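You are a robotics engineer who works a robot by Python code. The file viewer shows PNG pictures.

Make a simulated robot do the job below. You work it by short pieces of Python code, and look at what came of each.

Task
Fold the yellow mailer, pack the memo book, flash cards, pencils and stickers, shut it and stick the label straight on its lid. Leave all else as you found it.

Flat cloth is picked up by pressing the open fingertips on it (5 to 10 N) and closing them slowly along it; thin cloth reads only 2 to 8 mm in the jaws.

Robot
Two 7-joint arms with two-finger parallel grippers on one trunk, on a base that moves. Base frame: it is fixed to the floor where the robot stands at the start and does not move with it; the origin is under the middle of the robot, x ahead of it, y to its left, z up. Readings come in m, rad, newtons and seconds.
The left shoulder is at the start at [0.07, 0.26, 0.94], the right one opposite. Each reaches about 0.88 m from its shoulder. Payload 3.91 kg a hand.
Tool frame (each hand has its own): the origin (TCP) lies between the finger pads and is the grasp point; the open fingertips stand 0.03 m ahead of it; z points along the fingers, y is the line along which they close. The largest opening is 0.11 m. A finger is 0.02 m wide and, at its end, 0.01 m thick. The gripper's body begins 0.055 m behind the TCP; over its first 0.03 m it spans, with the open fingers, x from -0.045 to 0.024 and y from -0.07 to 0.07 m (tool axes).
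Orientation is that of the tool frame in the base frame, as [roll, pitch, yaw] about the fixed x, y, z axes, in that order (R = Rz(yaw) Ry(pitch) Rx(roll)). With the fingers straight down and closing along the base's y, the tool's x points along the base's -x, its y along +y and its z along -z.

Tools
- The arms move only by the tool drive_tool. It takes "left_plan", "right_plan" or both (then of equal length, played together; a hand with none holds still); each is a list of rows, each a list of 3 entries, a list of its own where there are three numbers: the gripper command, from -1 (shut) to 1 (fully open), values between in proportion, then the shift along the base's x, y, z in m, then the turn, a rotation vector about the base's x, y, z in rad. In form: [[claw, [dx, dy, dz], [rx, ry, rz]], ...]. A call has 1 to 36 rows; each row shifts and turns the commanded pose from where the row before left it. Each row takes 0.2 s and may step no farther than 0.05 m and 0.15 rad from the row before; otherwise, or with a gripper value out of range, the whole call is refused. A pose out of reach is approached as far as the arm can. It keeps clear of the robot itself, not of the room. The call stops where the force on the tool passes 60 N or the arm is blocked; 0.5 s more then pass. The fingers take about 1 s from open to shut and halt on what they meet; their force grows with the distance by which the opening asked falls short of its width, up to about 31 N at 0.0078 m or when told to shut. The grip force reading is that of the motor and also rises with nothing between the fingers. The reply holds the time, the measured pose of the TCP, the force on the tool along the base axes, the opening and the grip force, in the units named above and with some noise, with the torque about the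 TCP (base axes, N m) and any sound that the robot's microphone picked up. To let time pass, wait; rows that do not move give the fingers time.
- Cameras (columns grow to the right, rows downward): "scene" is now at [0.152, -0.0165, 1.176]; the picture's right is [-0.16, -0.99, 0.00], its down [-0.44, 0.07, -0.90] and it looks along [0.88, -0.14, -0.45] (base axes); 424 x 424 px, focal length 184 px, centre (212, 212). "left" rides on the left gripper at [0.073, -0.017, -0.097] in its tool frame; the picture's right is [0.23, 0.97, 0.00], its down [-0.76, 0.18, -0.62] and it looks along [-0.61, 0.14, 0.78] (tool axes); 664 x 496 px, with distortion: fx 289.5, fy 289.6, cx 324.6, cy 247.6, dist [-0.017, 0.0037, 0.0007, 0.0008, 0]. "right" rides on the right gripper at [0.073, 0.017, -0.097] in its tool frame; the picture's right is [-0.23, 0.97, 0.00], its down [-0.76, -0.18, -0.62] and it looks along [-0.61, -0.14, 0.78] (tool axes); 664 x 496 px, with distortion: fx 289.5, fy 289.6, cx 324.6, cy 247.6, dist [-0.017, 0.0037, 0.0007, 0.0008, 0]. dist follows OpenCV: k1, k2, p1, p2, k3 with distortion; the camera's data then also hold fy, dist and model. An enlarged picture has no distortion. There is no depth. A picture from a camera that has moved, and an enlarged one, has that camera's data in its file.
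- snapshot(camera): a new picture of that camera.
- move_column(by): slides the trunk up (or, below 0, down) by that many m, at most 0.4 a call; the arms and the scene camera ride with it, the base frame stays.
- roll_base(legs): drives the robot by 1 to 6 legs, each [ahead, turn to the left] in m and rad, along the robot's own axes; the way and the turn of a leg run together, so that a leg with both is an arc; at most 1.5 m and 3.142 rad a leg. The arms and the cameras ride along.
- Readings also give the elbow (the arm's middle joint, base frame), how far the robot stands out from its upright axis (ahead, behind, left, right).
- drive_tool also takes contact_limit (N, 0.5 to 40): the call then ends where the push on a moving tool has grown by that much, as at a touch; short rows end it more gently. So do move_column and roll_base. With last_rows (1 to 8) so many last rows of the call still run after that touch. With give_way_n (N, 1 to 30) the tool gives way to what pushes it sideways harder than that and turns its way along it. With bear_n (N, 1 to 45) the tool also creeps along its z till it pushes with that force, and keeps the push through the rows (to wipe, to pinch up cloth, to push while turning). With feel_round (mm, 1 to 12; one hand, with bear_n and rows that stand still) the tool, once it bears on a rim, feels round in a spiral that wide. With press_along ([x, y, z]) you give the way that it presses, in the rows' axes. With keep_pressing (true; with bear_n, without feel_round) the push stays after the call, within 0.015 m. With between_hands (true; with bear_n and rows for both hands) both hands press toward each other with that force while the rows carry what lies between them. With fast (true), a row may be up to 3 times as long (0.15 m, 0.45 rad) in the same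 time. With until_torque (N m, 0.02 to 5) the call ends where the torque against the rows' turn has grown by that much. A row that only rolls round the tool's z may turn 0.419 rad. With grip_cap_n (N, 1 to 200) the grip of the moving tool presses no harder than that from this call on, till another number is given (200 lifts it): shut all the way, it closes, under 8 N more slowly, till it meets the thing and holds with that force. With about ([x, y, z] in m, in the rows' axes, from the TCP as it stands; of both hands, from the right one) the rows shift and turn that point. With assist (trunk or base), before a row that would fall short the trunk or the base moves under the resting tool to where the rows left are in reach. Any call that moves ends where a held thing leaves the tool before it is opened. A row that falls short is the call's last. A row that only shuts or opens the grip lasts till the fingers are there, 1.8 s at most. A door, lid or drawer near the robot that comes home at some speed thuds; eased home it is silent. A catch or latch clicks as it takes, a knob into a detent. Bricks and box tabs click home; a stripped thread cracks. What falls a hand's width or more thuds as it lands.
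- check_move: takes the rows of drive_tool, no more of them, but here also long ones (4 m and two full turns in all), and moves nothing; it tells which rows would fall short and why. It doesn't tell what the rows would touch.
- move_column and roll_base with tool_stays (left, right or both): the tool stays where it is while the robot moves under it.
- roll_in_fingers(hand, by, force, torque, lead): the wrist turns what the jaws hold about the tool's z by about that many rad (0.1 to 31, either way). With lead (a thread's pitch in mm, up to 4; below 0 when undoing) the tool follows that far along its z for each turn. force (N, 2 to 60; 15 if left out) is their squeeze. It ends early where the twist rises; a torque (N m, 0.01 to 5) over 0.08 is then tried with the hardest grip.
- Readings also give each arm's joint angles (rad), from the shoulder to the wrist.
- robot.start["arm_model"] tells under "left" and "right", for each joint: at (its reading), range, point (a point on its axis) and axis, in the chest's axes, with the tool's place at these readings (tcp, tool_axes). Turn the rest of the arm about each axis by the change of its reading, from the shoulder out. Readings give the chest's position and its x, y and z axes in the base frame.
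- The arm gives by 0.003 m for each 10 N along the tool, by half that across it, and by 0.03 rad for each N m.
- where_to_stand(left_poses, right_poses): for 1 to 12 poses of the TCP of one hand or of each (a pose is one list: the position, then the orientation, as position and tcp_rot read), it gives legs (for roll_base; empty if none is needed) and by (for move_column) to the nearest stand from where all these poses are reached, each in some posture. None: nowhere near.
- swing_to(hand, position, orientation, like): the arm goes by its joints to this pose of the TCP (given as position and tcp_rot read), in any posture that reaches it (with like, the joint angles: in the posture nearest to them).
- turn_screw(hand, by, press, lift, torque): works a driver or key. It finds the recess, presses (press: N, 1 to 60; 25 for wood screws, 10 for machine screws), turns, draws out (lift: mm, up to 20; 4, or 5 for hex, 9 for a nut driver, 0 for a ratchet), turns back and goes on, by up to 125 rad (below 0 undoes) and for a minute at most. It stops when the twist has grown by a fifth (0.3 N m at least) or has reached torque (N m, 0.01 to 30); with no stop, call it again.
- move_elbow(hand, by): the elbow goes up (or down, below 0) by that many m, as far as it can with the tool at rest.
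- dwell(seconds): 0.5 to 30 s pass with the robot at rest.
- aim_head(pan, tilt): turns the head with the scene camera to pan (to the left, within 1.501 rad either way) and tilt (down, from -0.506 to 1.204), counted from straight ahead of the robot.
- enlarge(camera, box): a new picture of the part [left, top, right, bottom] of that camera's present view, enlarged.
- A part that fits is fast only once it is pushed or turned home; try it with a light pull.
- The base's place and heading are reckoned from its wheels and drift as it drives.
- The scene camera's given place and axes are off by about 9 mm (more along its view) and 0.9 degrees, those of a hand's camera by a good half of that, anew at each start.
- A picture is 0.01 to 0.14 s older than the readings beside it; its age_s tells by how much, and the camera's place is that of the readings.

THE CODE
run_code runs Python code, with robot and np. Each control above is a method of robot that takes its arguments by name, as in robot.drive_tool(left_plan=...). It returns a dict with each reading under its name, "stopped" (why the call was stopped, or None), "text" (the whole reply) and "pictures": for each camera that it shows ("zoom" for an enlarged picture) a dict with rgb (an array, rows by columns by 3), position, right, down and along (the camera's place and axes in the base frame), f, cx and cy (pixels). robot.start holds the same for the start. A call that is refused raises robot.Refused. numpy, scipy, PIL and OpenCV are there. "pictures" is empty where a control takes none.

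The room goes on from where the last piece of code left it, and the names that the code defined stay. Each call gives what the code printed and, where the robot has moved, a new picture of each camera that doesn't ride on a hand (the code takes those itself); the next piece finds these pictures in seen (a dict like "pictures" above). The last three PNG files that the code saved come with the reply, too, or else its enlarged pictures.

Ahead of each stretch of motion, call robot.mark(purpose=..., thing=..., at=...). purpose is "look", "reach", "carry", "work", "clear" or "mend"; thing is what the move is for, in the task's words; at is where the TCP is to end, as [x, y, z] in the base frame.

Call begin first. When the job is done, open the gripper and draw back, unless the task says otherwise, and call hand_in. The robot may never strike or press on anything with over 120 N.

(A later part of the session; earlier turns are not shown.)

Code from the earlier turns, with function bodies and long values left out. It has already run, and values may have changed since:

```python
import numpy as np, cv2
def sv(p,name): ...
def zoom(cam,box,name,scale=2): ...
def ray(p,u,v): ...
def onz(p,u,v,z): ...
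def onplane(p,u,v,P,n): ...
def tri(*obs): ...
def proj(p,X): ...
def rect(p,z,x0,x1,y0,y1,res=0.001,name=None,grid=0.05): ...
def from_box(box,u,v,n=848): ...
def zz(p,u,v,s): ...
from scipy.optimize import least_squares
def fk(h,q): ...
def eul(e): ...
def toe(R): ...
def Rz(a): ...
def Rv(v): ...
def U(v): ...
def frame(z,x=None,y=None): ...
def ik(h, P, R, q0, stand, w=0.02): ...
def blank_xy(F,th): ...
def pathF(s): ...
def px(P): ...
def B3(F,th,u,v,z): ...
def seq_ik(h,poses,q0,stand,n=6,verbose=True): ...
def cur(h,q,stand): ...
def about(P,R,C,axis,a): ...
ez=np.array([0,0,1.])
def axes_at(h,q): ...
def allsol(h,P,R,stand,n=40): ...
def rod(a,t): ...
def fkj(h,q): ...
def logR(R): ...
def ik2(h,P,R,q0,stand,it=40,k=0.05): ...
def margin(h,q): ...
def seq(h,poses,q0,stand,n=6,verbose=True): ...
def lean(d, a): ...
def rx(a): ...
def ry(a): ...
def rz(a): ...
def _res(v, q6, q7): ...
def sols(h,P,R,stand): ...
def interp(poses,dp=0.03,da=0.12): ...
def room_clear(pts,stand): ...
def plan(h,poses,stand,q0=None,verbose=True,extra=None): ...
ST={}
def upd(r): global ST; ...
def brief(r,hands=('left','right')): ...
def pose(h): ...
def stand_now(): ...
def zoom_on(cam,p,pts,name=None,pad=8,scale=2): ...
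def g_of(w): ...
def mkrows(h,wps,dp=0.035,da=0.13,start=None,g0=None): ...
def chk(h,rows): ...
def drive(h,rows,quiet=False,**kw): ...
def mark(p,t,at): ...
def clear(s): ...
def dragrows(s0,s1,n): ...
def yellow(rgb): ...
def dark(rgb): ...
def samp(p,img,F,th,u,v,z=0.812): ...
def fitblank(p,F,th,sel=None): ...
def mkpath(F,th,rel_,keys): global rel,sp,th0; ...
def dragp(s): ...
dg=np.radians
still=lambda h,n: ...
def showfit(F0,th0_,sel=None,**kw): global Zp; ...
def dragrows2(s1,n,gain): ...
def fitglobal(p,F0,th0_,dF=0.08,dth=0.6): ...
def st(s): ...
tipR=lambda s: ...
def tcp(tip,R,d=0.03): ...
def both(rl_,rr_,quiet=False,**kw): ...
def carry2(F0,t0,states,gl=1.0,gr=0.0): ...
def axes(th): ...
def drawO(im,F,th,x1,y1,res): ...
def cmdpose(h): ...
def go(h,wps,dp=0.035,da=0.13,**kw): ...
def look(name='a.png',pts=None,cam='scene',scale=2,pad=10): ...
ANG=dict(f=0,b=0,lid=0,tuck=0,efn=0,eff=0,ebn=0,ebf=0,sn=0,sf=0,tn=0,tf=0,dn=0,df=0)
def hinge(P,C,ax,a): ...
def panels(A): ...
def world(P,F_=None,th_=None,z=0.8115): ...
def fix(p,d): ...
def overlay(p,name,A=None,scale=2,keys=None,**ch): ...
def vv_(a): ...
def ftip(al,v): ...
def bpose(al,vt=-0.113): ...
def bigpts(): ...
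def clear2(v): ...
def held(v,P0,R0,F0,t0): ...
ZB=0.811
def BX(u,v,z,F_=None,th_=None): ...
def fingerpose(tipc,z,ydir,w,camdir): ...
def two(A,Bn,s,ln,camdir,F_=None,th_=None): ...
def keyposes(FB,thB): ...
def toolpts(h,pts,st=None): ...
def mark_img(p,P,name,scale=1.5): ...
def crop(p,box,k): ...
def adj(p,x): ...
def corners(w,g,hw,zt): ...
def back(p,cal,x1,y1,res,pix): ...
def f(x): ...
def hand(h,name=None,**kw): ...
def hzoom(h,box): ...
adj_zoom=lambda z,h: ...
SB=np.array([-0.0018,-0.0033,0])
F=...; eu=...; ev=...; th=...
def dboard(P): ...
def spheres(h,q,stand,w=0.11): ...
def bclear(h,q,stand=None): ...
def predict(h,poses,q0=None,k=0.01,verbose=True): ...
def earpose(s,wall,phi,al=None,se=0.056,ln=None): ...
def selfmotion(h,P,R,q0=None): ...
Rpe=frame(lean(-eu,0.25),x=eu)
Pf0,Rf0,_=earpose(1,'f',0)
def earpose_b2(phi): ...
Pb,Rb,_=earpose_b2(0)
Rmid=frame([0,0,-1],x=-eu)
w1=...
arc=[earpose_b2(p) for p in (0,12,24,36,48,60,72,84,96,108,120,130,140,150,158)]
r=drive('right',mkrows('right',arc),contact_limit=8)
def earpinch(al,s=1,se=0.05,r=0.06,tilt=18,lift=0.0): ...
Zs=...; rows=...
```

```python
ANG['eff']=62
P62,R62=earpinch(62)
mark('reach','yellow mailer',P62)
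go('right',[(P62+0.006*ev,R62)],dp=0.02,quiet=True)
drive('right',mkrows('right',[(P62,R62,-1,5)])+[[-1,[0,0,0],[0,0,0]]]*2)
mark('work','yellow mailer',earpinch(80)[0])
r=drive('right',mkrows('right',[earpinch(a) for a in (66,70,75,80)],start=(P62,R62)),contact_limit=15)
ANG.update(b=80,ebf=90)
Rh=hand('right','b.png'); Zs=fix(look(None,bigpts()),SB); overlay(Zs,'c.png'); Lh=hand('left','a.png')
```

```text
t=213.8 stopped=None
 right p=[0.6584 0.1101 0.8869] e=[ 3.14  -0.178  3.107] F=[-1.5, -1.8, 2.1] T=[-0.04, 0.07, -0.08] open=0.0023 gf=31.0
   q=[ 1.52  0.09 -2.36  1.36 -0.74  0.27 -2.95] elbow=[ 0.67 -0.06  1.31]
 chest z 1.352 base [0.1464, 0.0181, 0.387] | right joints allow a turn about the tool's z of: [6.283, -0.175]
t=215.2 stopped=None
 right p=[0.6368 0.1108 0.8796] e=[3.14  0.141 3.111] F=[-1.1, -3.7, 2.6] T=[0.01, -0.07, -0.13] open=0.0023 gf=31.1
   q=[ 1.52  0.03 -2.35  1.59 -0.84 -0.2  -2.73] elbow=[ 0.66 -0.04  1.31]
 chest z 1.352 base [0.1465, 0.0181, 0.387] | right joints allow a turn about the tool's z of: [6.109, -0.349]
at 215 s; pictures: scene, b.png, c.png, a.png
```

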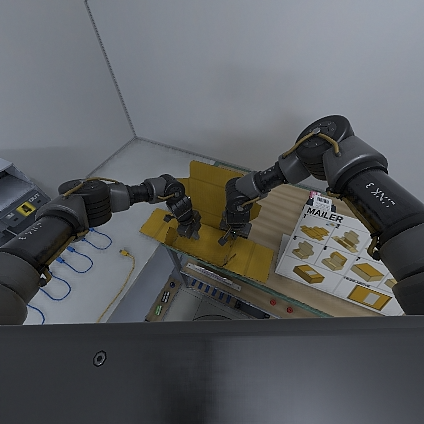

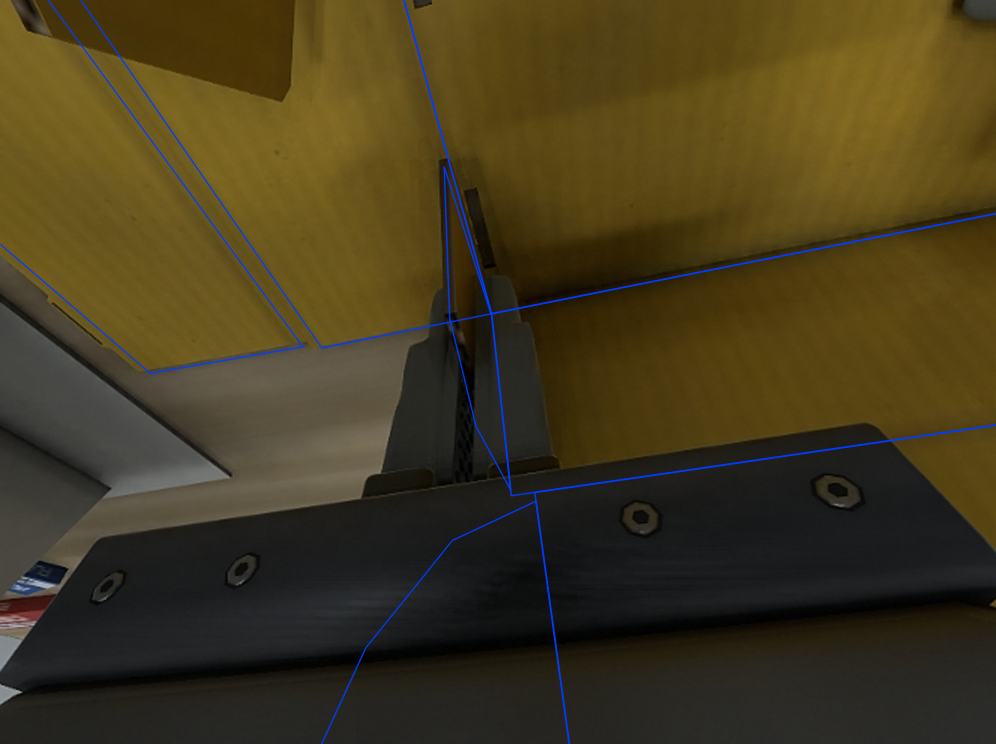

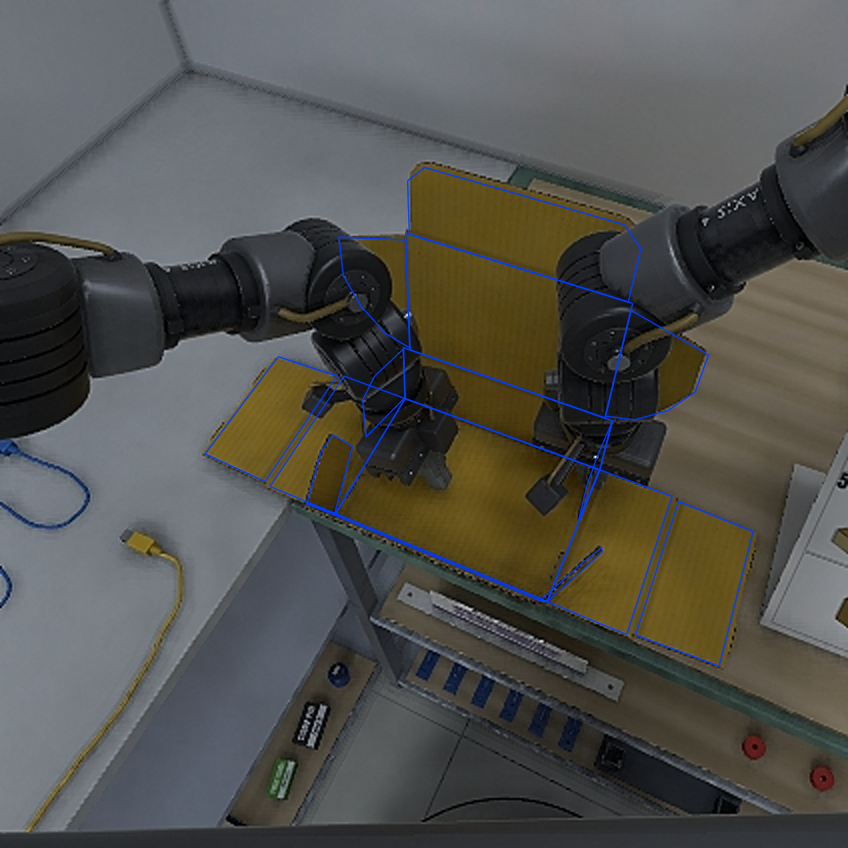

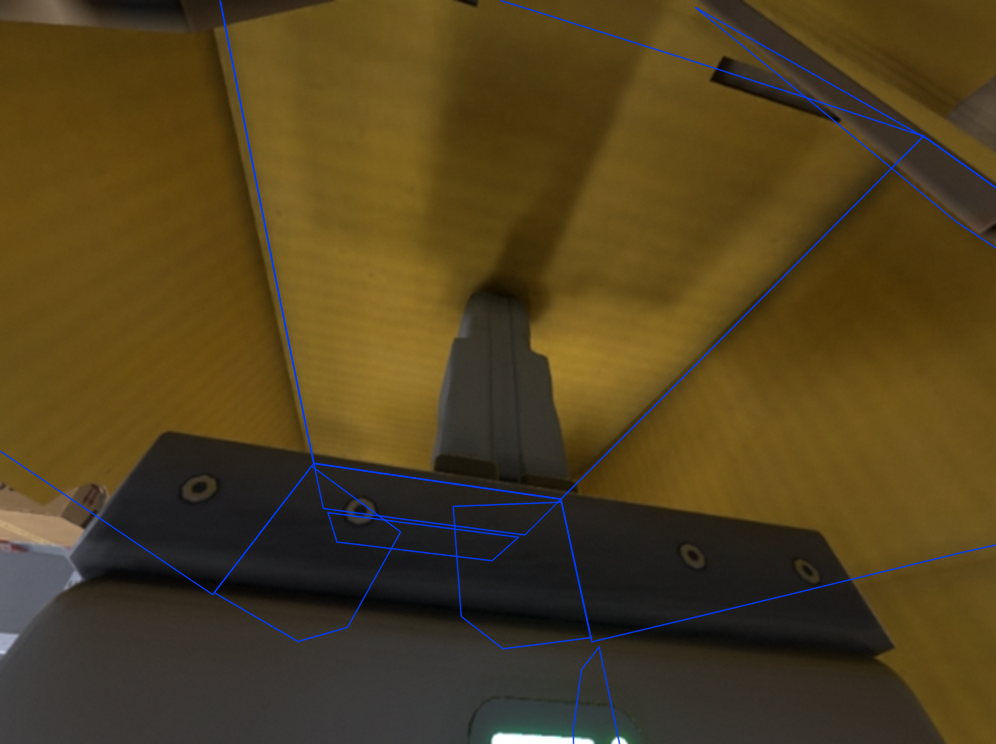

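```python
F=F-0.002*ev[:2]; ANG['f']=70
def roller(A,Bn,ln,s=-1,cam=None): return two(A,Bn,s,ln,s*axes(th)[1] if cam is None else cam)
PL,RL=cmdpose('left')
hov=roller((0.014,-0.306,0.008),(0.113,-0.306,0.008),0.3)
w=[(PL+[-0.01,0.012,0.06],RL,-1),(np.array([0.555,0.36,0.96]),hov[1],0),(hov[0]+[0,-0.02,0.07],hov[1],hov[2]),(hov[0],hov[1],hov[2],3)]
rows=mkrows('left',w,start=(PL,RL))
if 'every row' in chk('left',rows):
    mark('reach','yellow mailer',hov[0]); drive('left',rows)
    r=go('left',[(hov[0]-[0,0,0.03],hov[1])],dp=0.003,contact_limit=3)
    PL,RL=pose('left'); print('tip z',(PL+0.03*RL[:,2])[2],'lowest corner',(PL+0.03*RL[:,2])[2]-0.01*np.sin(0.3))
    Lh=hand('left','a.png'); Zs=fix(look(None,[BX(u,v,0) for u in (-0.1,0.2) for v in (-0.1,-0.38)]),SB); overlay(Zs,'c.png')
```

```text
check left 13 : every row is in reach
t=218.3 stopped=None
 left p=[0.5454 0.5502 0.8455] e=[-3.139  0.3    1.538] F=[-0.2, -0.5, -0.3] T=[0.0, 0.01, -0.01] open=0.0903 gf=0.2
   q=[ 1.2   0.5  -1.81  0.77 -1.08  0.35 -0.11] elbow=[0.35 0.55 1.22]
 chest z 1.353 base [0.1464, 0.0181, 0.387] | left joints allow a turn about the tool's z of: [3.491, -3.665]
t=220.3 stopped=stopped in row 8 (left hand): the force on the tool changed by as much as was asked; the commanded pose now lies on the row's line, as far along as the tool got
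 left p=[0.5478 0.5493 0.8319] e=[-3.141  0.298  1.537] F=[0.6, -0.6, 0.3] T=[-0.06, -0.1, -0.03] open=0.0903 gf=0.0
   q=[ 1.18  0.46 -1.83  0.69 -1.06  0.39 -0.13] elbow=[0.36 0.54 1.21]
 chest z 1.352 base [0.1465, 0.0181, 0.387] | left joints allow a turn about the tool's z of: [3.491, -3.665] | stopped in row 8 (left hand): the force on the tool changed by as much as was asked; the commanded pose now lies on the row's line, as far along as the tool got
tip z 0.803222236482188 lowest corner 0.8002670344155747
at 220 s; pictures: scene, a.png, c.png
```

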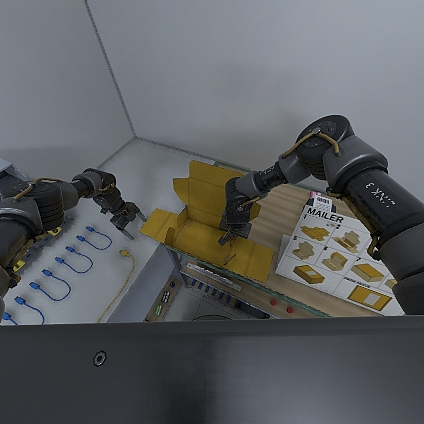

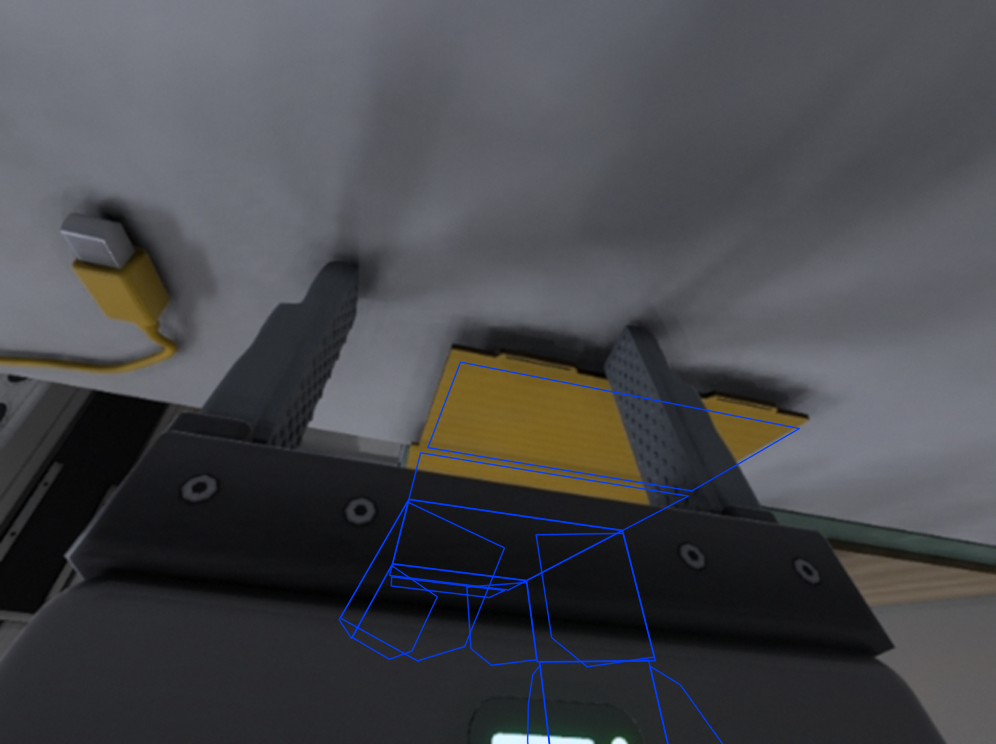

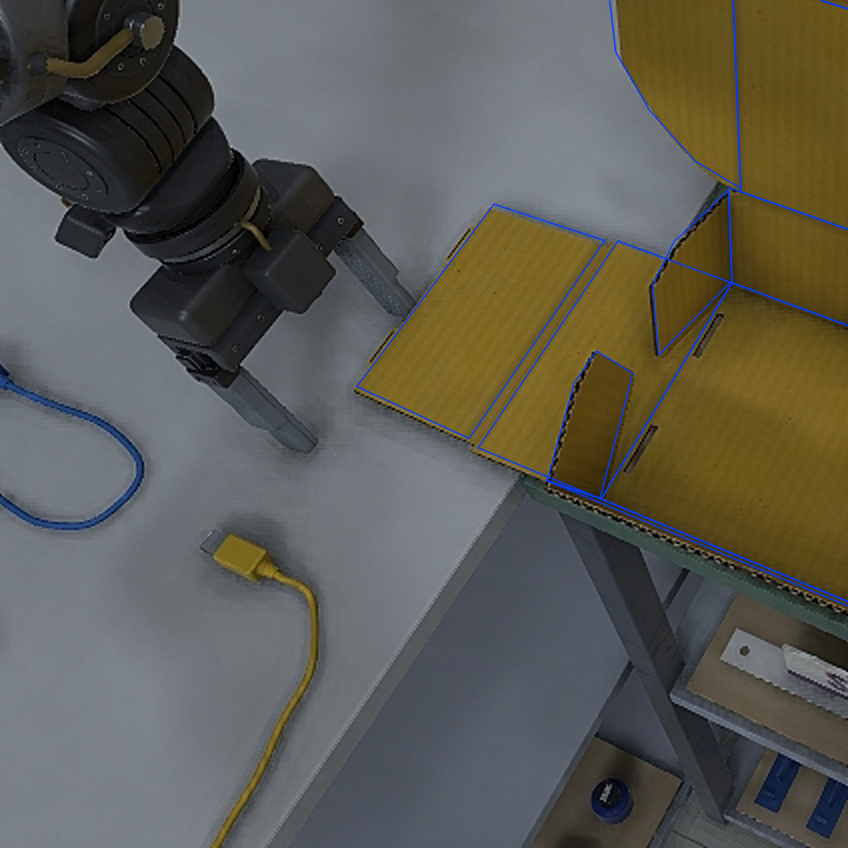

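```python
PR0,RR0=pose('right')
Pt,Rt=about(PR0,RR0,BX(0,0.121,-0.002),-eu,0.05)
mark('work','yellow mailer',Pt)
p1=roller((0.014,-0.306,-0.0035),(0.113,-0.306,-0.0035),0.55)
a=mkrows('left',[p1[:2]+(None,3)]); b=mkrows('right',[(Pt,Rt,None,3)],start=(PR0,RR0))
both(a,b)
Lh=hand('left','a.png'); Zs=fix(look(None,[BX(u,v,0) for u in (-0.1,0.2) for v in (-0.1,-0.38)]),SB); overlay(Zs,'c.png')
```

```text
t=222.3 stopped=None
 left p=[0.5465 0.5556 0.8313] e=[-3.14   0.549  1.536] F=[0.3, -0.3, 0.5] T=[0.02, -0.01, -0.01] open=0.0903 gf=0.1
   q=[ 1.14  0.31 -2.35  0.31 -0.72  1.16  0.05] elbow=[0.38 0.5  1.18]
 right p=[0.6369 0.1074 0.8803] e=[3.097 0.139 3.104] F=[0.8, -0.4, -0.4] T=[-0.17, 0.0, 0.01] open=0.0023 gf=31.2
   q=[ 1.52  0.07 -2.35  1.63 -0.8  -0.24 -2.74] elbow=[ 0.66 -0.05  1.31]
 chest z 1.352 base [0.1465, 0.0181, 0.387] | left joints allow a turn about the tool's z of: [3.491, -2.967] | right joints allow a turn about the tool's z of: [6.109, -0.349]
at 222 s; pictures: scene, a.png, c.png
```

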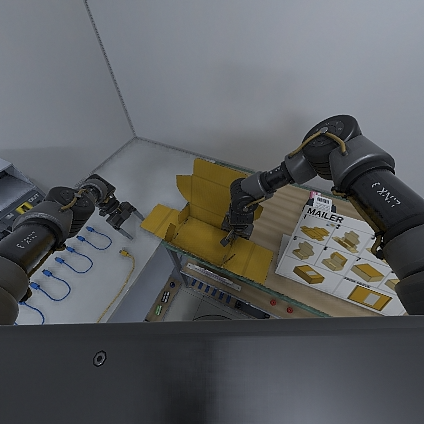

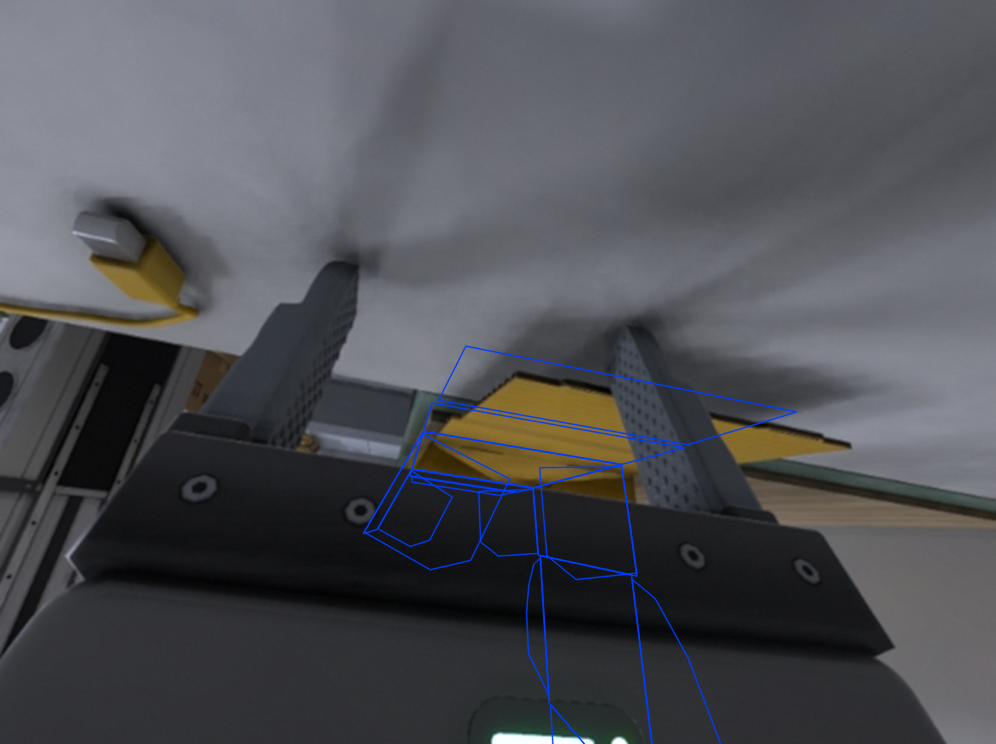

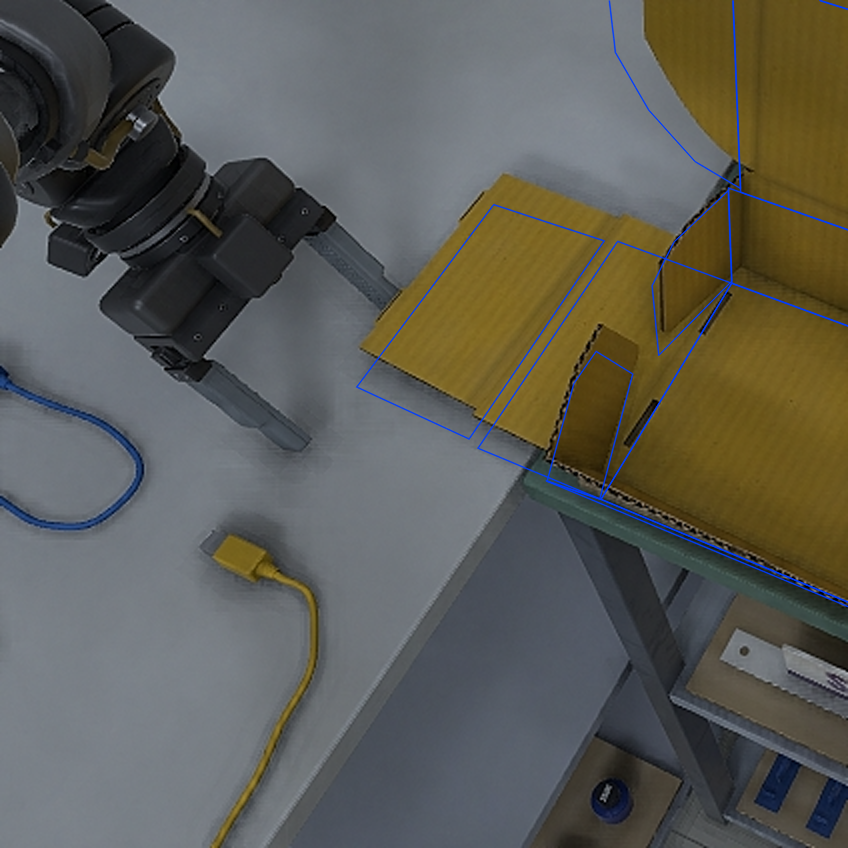

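```python
def px(p,u,v,s): return (p,(u+.5)/s-.5,(v+.5)/s-.5)
def inbox(P): return np.r_[Rz(-th)[:2,:2]@(np.array(P)[:2]-F),P[2]-ZB]
c1=tri(px(Zs,360,347,2),px(Lh,517,372,1.5)); c2=tri(px(Zs,503,175,2),px(Lh,851,446,1.5)); print(inbox(c1[0]),c1[1],inbox(c2[0]),c2[1])
def sidetip(be,ln,s=-1,ov=0.016,L=0.171):
    """far fingertip's centre (v,z) with the side wall's end edge resting on the finger's flank"""
    b=dg(be); E=np.array([0.119+L*np.cos(b)+0.0015*np.sin(b),L*np.sin(b)-0.0015*np.cos(b)])
    up_=np.array([np.sin(ln),np.cos(ln)]); n=np.array([-np.cos(ln),np.sin(ln)])
    if b<np.pi/2-ln: T=E-ov*up_-0.01*n
    else: T=E-ov*np.array([np.cos(b),np.sin(b)])-0.01*n
    return s*T[0],T[1]
def lifter(be,uA=0.010,uB=0.113):
    ln=np.interp(be,[0,45,90],[0.55,0.55,0.25]); v,z=sidetip(be,ln); return roller((uA,v,z),(uB,v,z),ln)
print(sidetip(5,0.55))
```

```text
[ 0.0534 -0.2958  0.0103] [0.00012376114707582115, 0.00012376114707583064] [-0.0923 -0.2909  0.0111] [0.0027831652459243093, 0.0027831652459243423]
(np.float64(-0.2896422765455145), np.float64(-0.0054579246795467525))
at 222 s; pictures: none, as the robot has not moved
```

```python
def lifter(be,uA=0.004,uB=0.108):
    ln=np.interp(be,[0,45,90],[0.55,0.55,0.25]); ov=np.interp(be,[15,45],[0.009,0.02]); v,z=sidetip(be,ln,ov=ov,L=0.172); return roller((uA,v,z),(uB,v,z),ln)
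mark('work','yellow mailer',lifter(45)[0])
go('left',[roller((0.004,-0.2965,-0.0042),(0.108,-0.2965,-0.0042),0.55)+(3,)],quiet=True)
a=mkrows('left',[lifter(b) for b in (5,8,12,16,20,25,30,35,40,45)])
b=still('right',1)+mkrows('right',[(PR0,RR0,None,4)])
both(a,b,contact_limit=12)
def sidepts(s=-1): return [BX(u,s*v,z) for u in (-0.12,0.16) for v in (0.0,0.3) for z in (0,0.17)]
Lh=hand('left','a.png',sn=45); Zs=fix(look(None,sidepts()),SB); overlay(Zs,'c.png',sn=45); Rh=hand('right','b.png')
```

```text
t=229.0 stopped=None
 left p=[0.5525 0.4887 0.9361] e=[-3.14   0.547  1.543] F=[-0.3, 1.4, -0.1] T=[0.01, 0.0, 0.03] open=0.0952 gf=0.1
   q=[ 1.27  0.6  -1.64  1.03 -1.24  0.45  0.01] elbow=[0.33 0.58 1.26]
 right p=[0.6387 0.1129 0.8795] e=[3.136 0.141 3.108] F=[-0.3, -1.7, 0.2] T=[0.01, 0.07, -0.05] open=0.0023 gf=30.8
   q=[ 1.52  0.03 -2.35  1.6  -0.84 -0.2  -2.73] elbow=[ 0.66 -0.04  1.31]
 chest z 1.352 base [0.1464, 0.0181, 0.387] | left joints allow a turn about the tool's z of: [3.491, -3.142] | right joints allow a turn about the tool's z of: [5.934, -0.349]
at 229 s; pictures: scene, a.png, c.png, b.png
```

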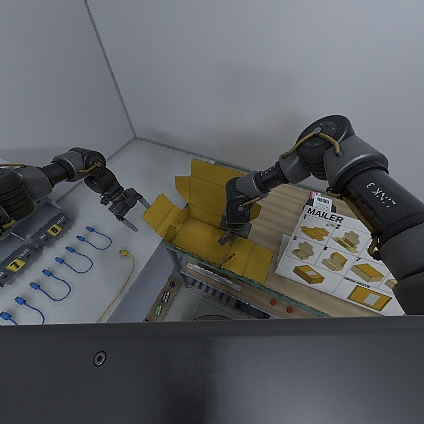

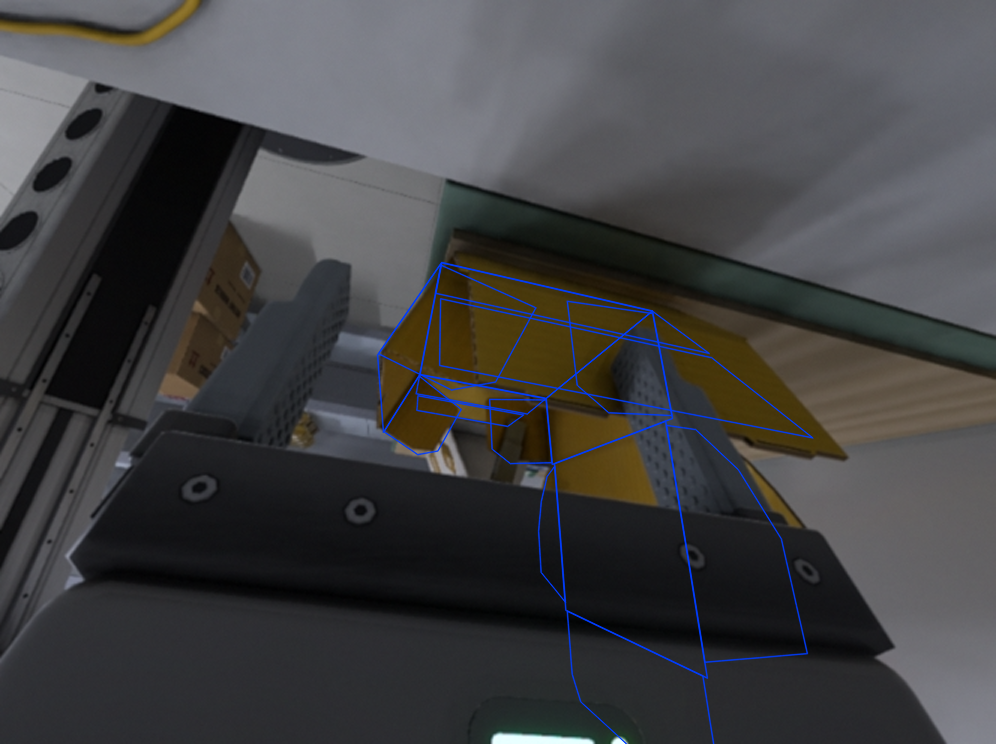

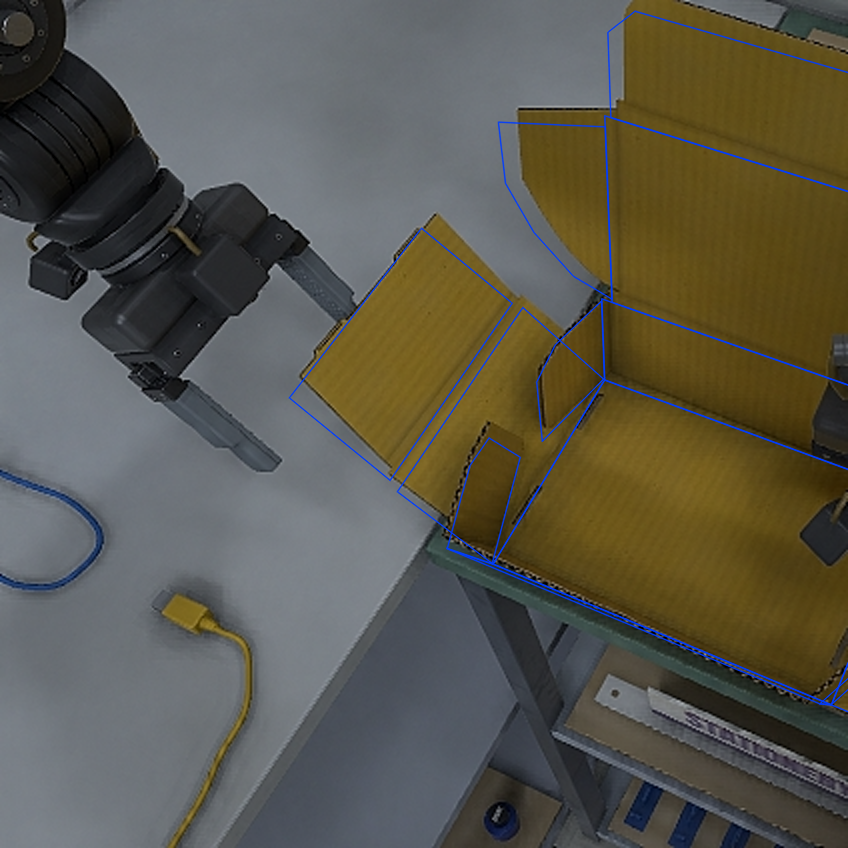

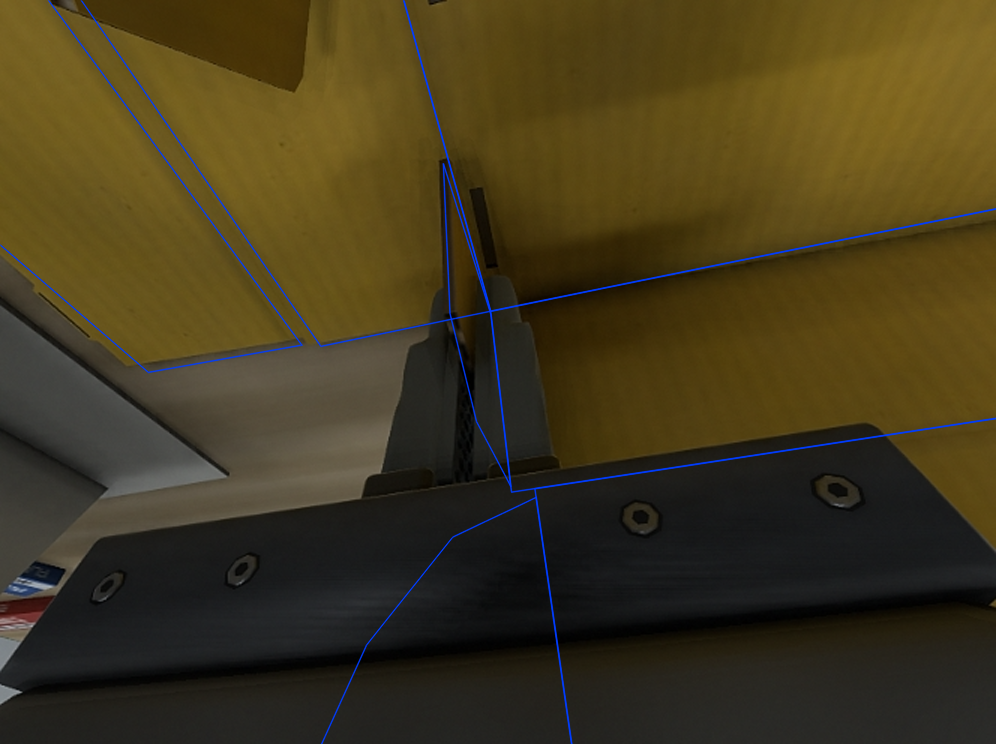

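```python
def fitbox(obs,show=True):
    global F,th,eu,ev
    def f(x): return np.concatenate([(proj(p,world([m],x[:2],x[2],z=0.812))[0]-[u,v])/(p['f']/np.linalg.norm(world([m],F,th)[0]-p['position']))*1000 for (p,u,v),m in obs])
    s=least_squares(f,np.r_[F,th],x_scale=[.01,.01,.05]); F,th=s.x[:2],s.x[2]; eu,ev=axes(th)
    if show: print('F',F,'th',np.degrees(th),'resid mm',np.round(s.fun,1))
SL=lambda a,b:(a*0.0417,b*0.1155,0)
fitbox([(px(Zs,591,411,2),SL(-1,-1)),(px(Zs,527,504,2),SL(1,-1)),(px(Rh,483,228,1.5),SL(-1,1))])
PR,RR=cmdpose('right'); Cb=BX(-0.0795,0.119,0); axb=np.cross(-eu,ez)
print('axis check',Rv(axb*0.1)@ez@eu)
w=[about(PR,RR,Cb,axb,dg(a)) for a in (3,6,9,11)]
mark('work','yellow mailer',w[-1][0])
r=drive('right',mkrows('right',w,start=(PR,RR))+still('right',2),contact_limit=10)
ANG.update(b=91,sn=45)
Zs=fix(look(None,sidepts()),SB); overlay(Zs,'c.png'); Rh=hand('right','b.png')
```

```text
F [0.604  0.2348] th -184.88345002906237 resid mm [-1.  -0.7 -0.4 -0.1 -1.4  0.4]
axis check 0.09983341664682817
t=230.3 stopped=None
 right p=[0.6265 0.1145 0.8719] e=[-3.138  0.332  3.114] F=[0.5, -0.2, 0.5] T=[0.18, 0.05, -0.01] open=0.0023 gf=31.0
   q=[ 1.44 -0.03 -2.31  1.64 -1.02 -0.46 -2.59] elbow=[ 0.65 -0.03  1.28]
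 chest z 1.352 base [0.1464, 0.0181, 0.387] | right joints allow a turn about the tool's z of: [5.76, -0.524]
at 230 s; pictures: scene, c.png, b.png
```

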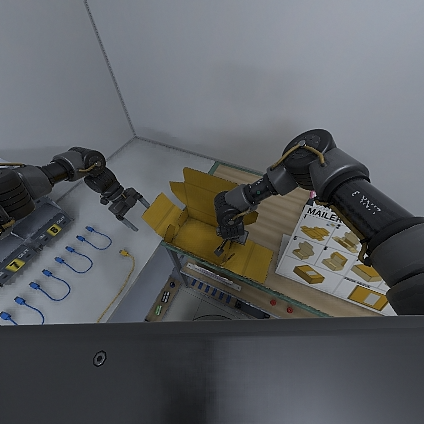

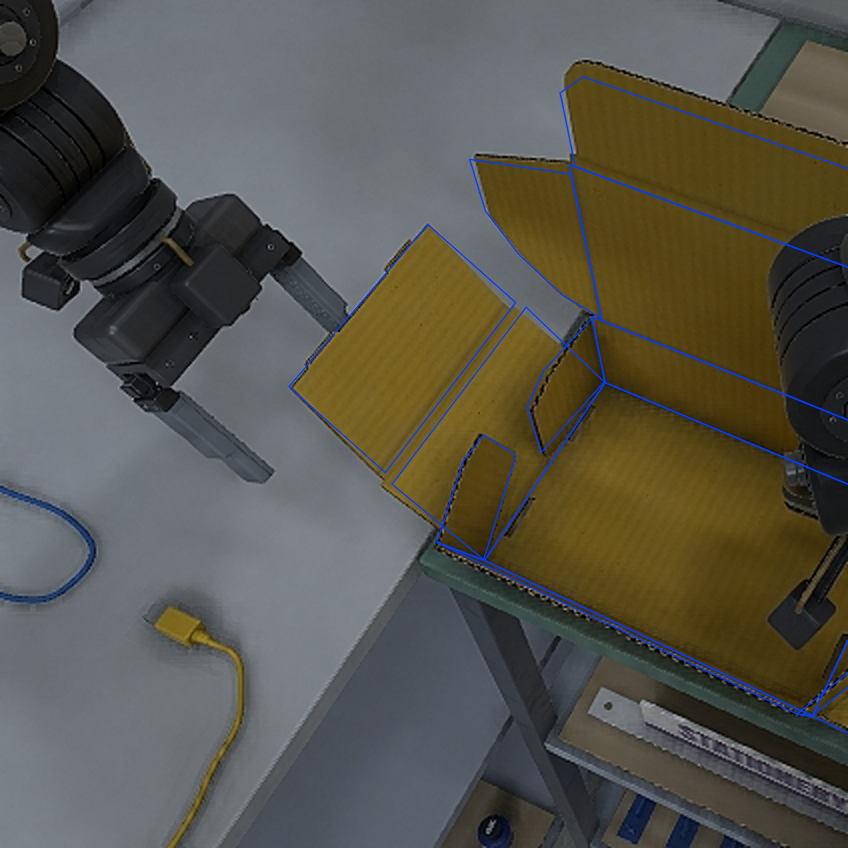

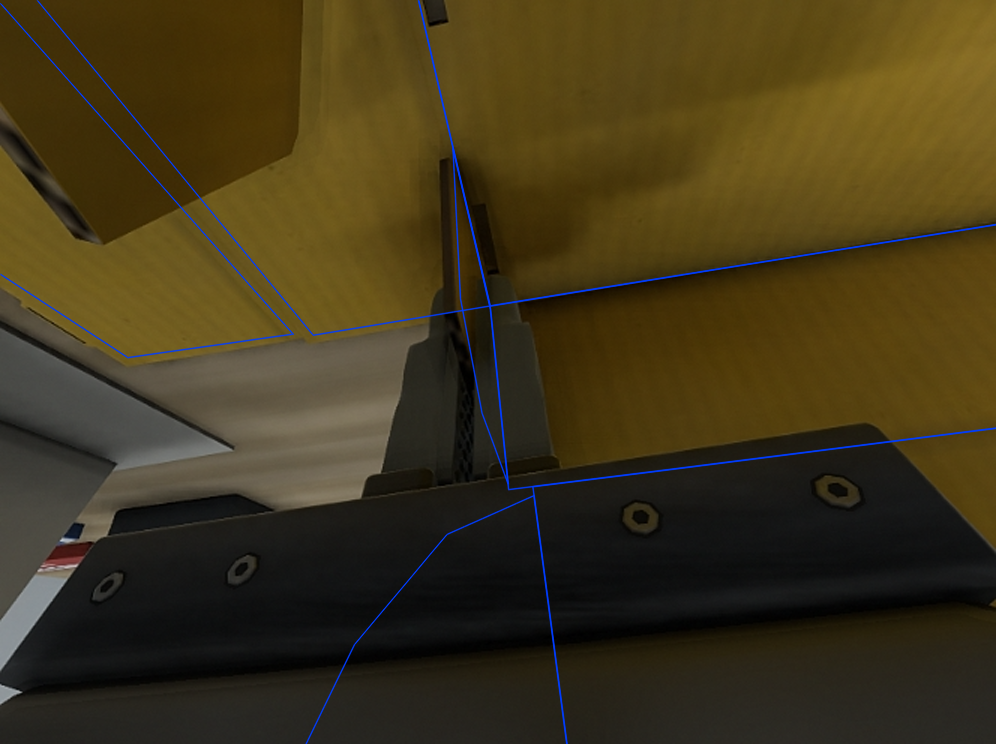

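```python
import inspect
p=robot.snapshot(camera='scene')['pictures']['scene']
Zs=look('a.png',[BX(u,v,z) for u in (-0.15,0.2) for v in (-0.32,0.32) for z in (0,0.17)])
pl=hand('left','b.png'); pr=hand('right','c.png')
```

```text
at 230 s; pictures: a.png, b.png, c.png
```

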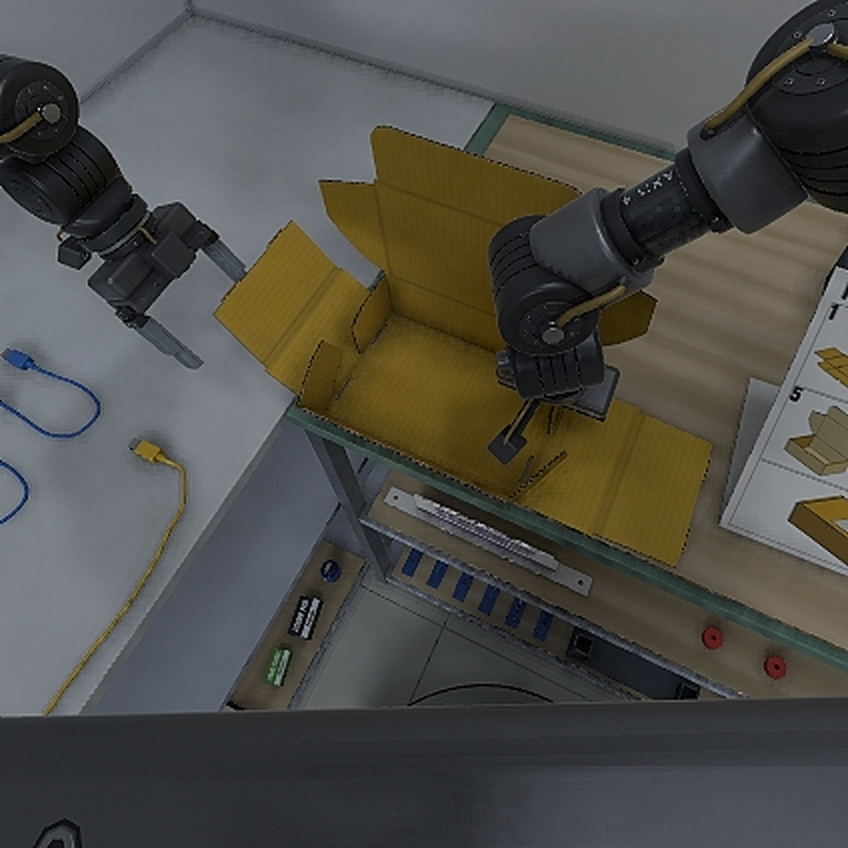

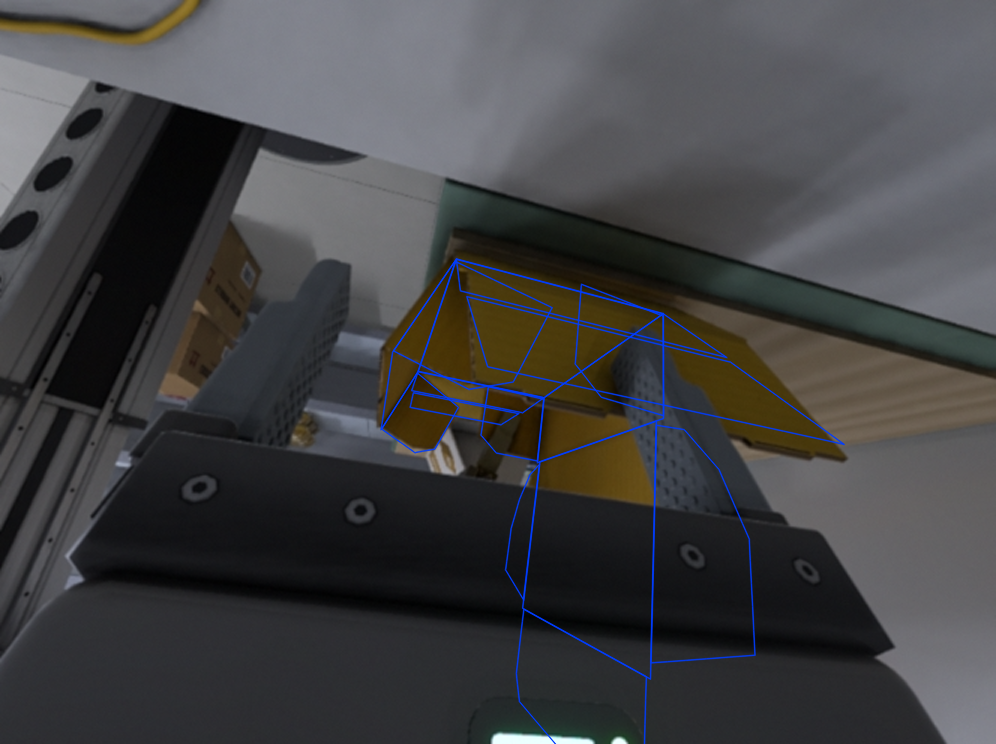

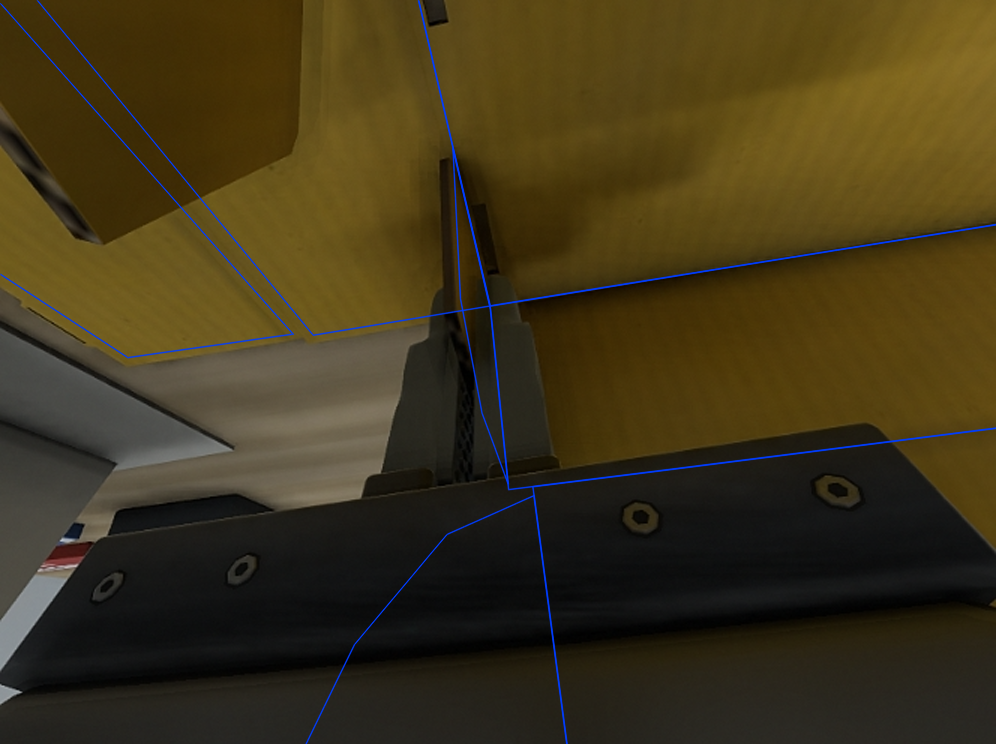

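```python
P,R=pose('right'); mark('work','mailer',P-[0,0,0.003])
r=drive('right',still('right',4),bear_n=12,press_along=[0,0,-1],keep_pressing=True)
def tips(h):
    P,R=pose(h); w=ST[h+'_opening']
    return [np.round(inbox(P+0.03*R[:,2]+k*(w/2+0.0045)*R[:,1]),4) for k in (-1,1)]
print(tips('left'),tips('right'))
for be in (45,60,75,90): 
    P,R,g=lifter(be,0.02,0.124); print(be,np.round(P,4),np.round(toe(R),3),g,sidetip(be,np.interp(be,[0,45,90],[0.55,0.55,0.25]),ov=0.02,L=0.172))
print(pose('left'))
Zs=look('a.png',[BX(u,v,z) for u in (-0.1,0.13) for v in (-0.28,0.16) for z in (0,0.15)])
overlay(fix(Zs,SB),'b.png')
```

```text
t=231.3 stopped=None
 right p=[0.6247 0.1132 0.8699] e=[-3.138  0.348  3.113] F=[-2.0, 0.6, 11.9] T=[0.15, -0.41, 0.0] open=0.0023 gf=31.2
   q=[ 1.44 -0.04 -2.31  1.63 -1.03 -0.47 -2.58] elbow=[ 0.64 -0.02  1.28]
 chest z 1.352 base [0.1464, 0.0181, 0.387] | right joints allow a turn about the tool's z of: [5.76, -0.524]
[array([ 0.1244, -0.2317,  0.0998]), array([ 0.0205, -0.2374,  0.0997])] [array([-0.0415,  0.1245,  0.0307]), array([-0.0408,  0.1132,  0.0307])]
45 [0.554  0.4954 0.9349] [3.142 0.55  1.486] 0.7272727272727271 (np.float64(-0.2397545271778479), np.float64(0.09828434346180964))
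60 [0.551  0.4597 0.9639] [-3.142  0.45   1.486] 0.7272727272727273 (np.float64(-0.20660419844697886), np.float64(0.12584777206275757))
75 [0.5476 0.4197 0.9822] [-3.142  0.35   1.486] 0.7272727272727273 (np.float64(-0.16918311072349054), np.float64(0.1430035189537301))
90 [0.544  0.378  0.9896] [3.142 0.25  1.486] 0.7272727272727284 (np.float64(-0.13018912421710646), np.float64(0.14952596040745478))
(array([0.5523, 0.4902, 0.9364]), array([[ 0.0254,  0.9995, -0.0171],
       [ 0.8537, -0.0306, -0.5198],
       [-0.5201, -0.0014, -0.8541]]))
at 231 s; pictures: scene, a.png, b.png
```

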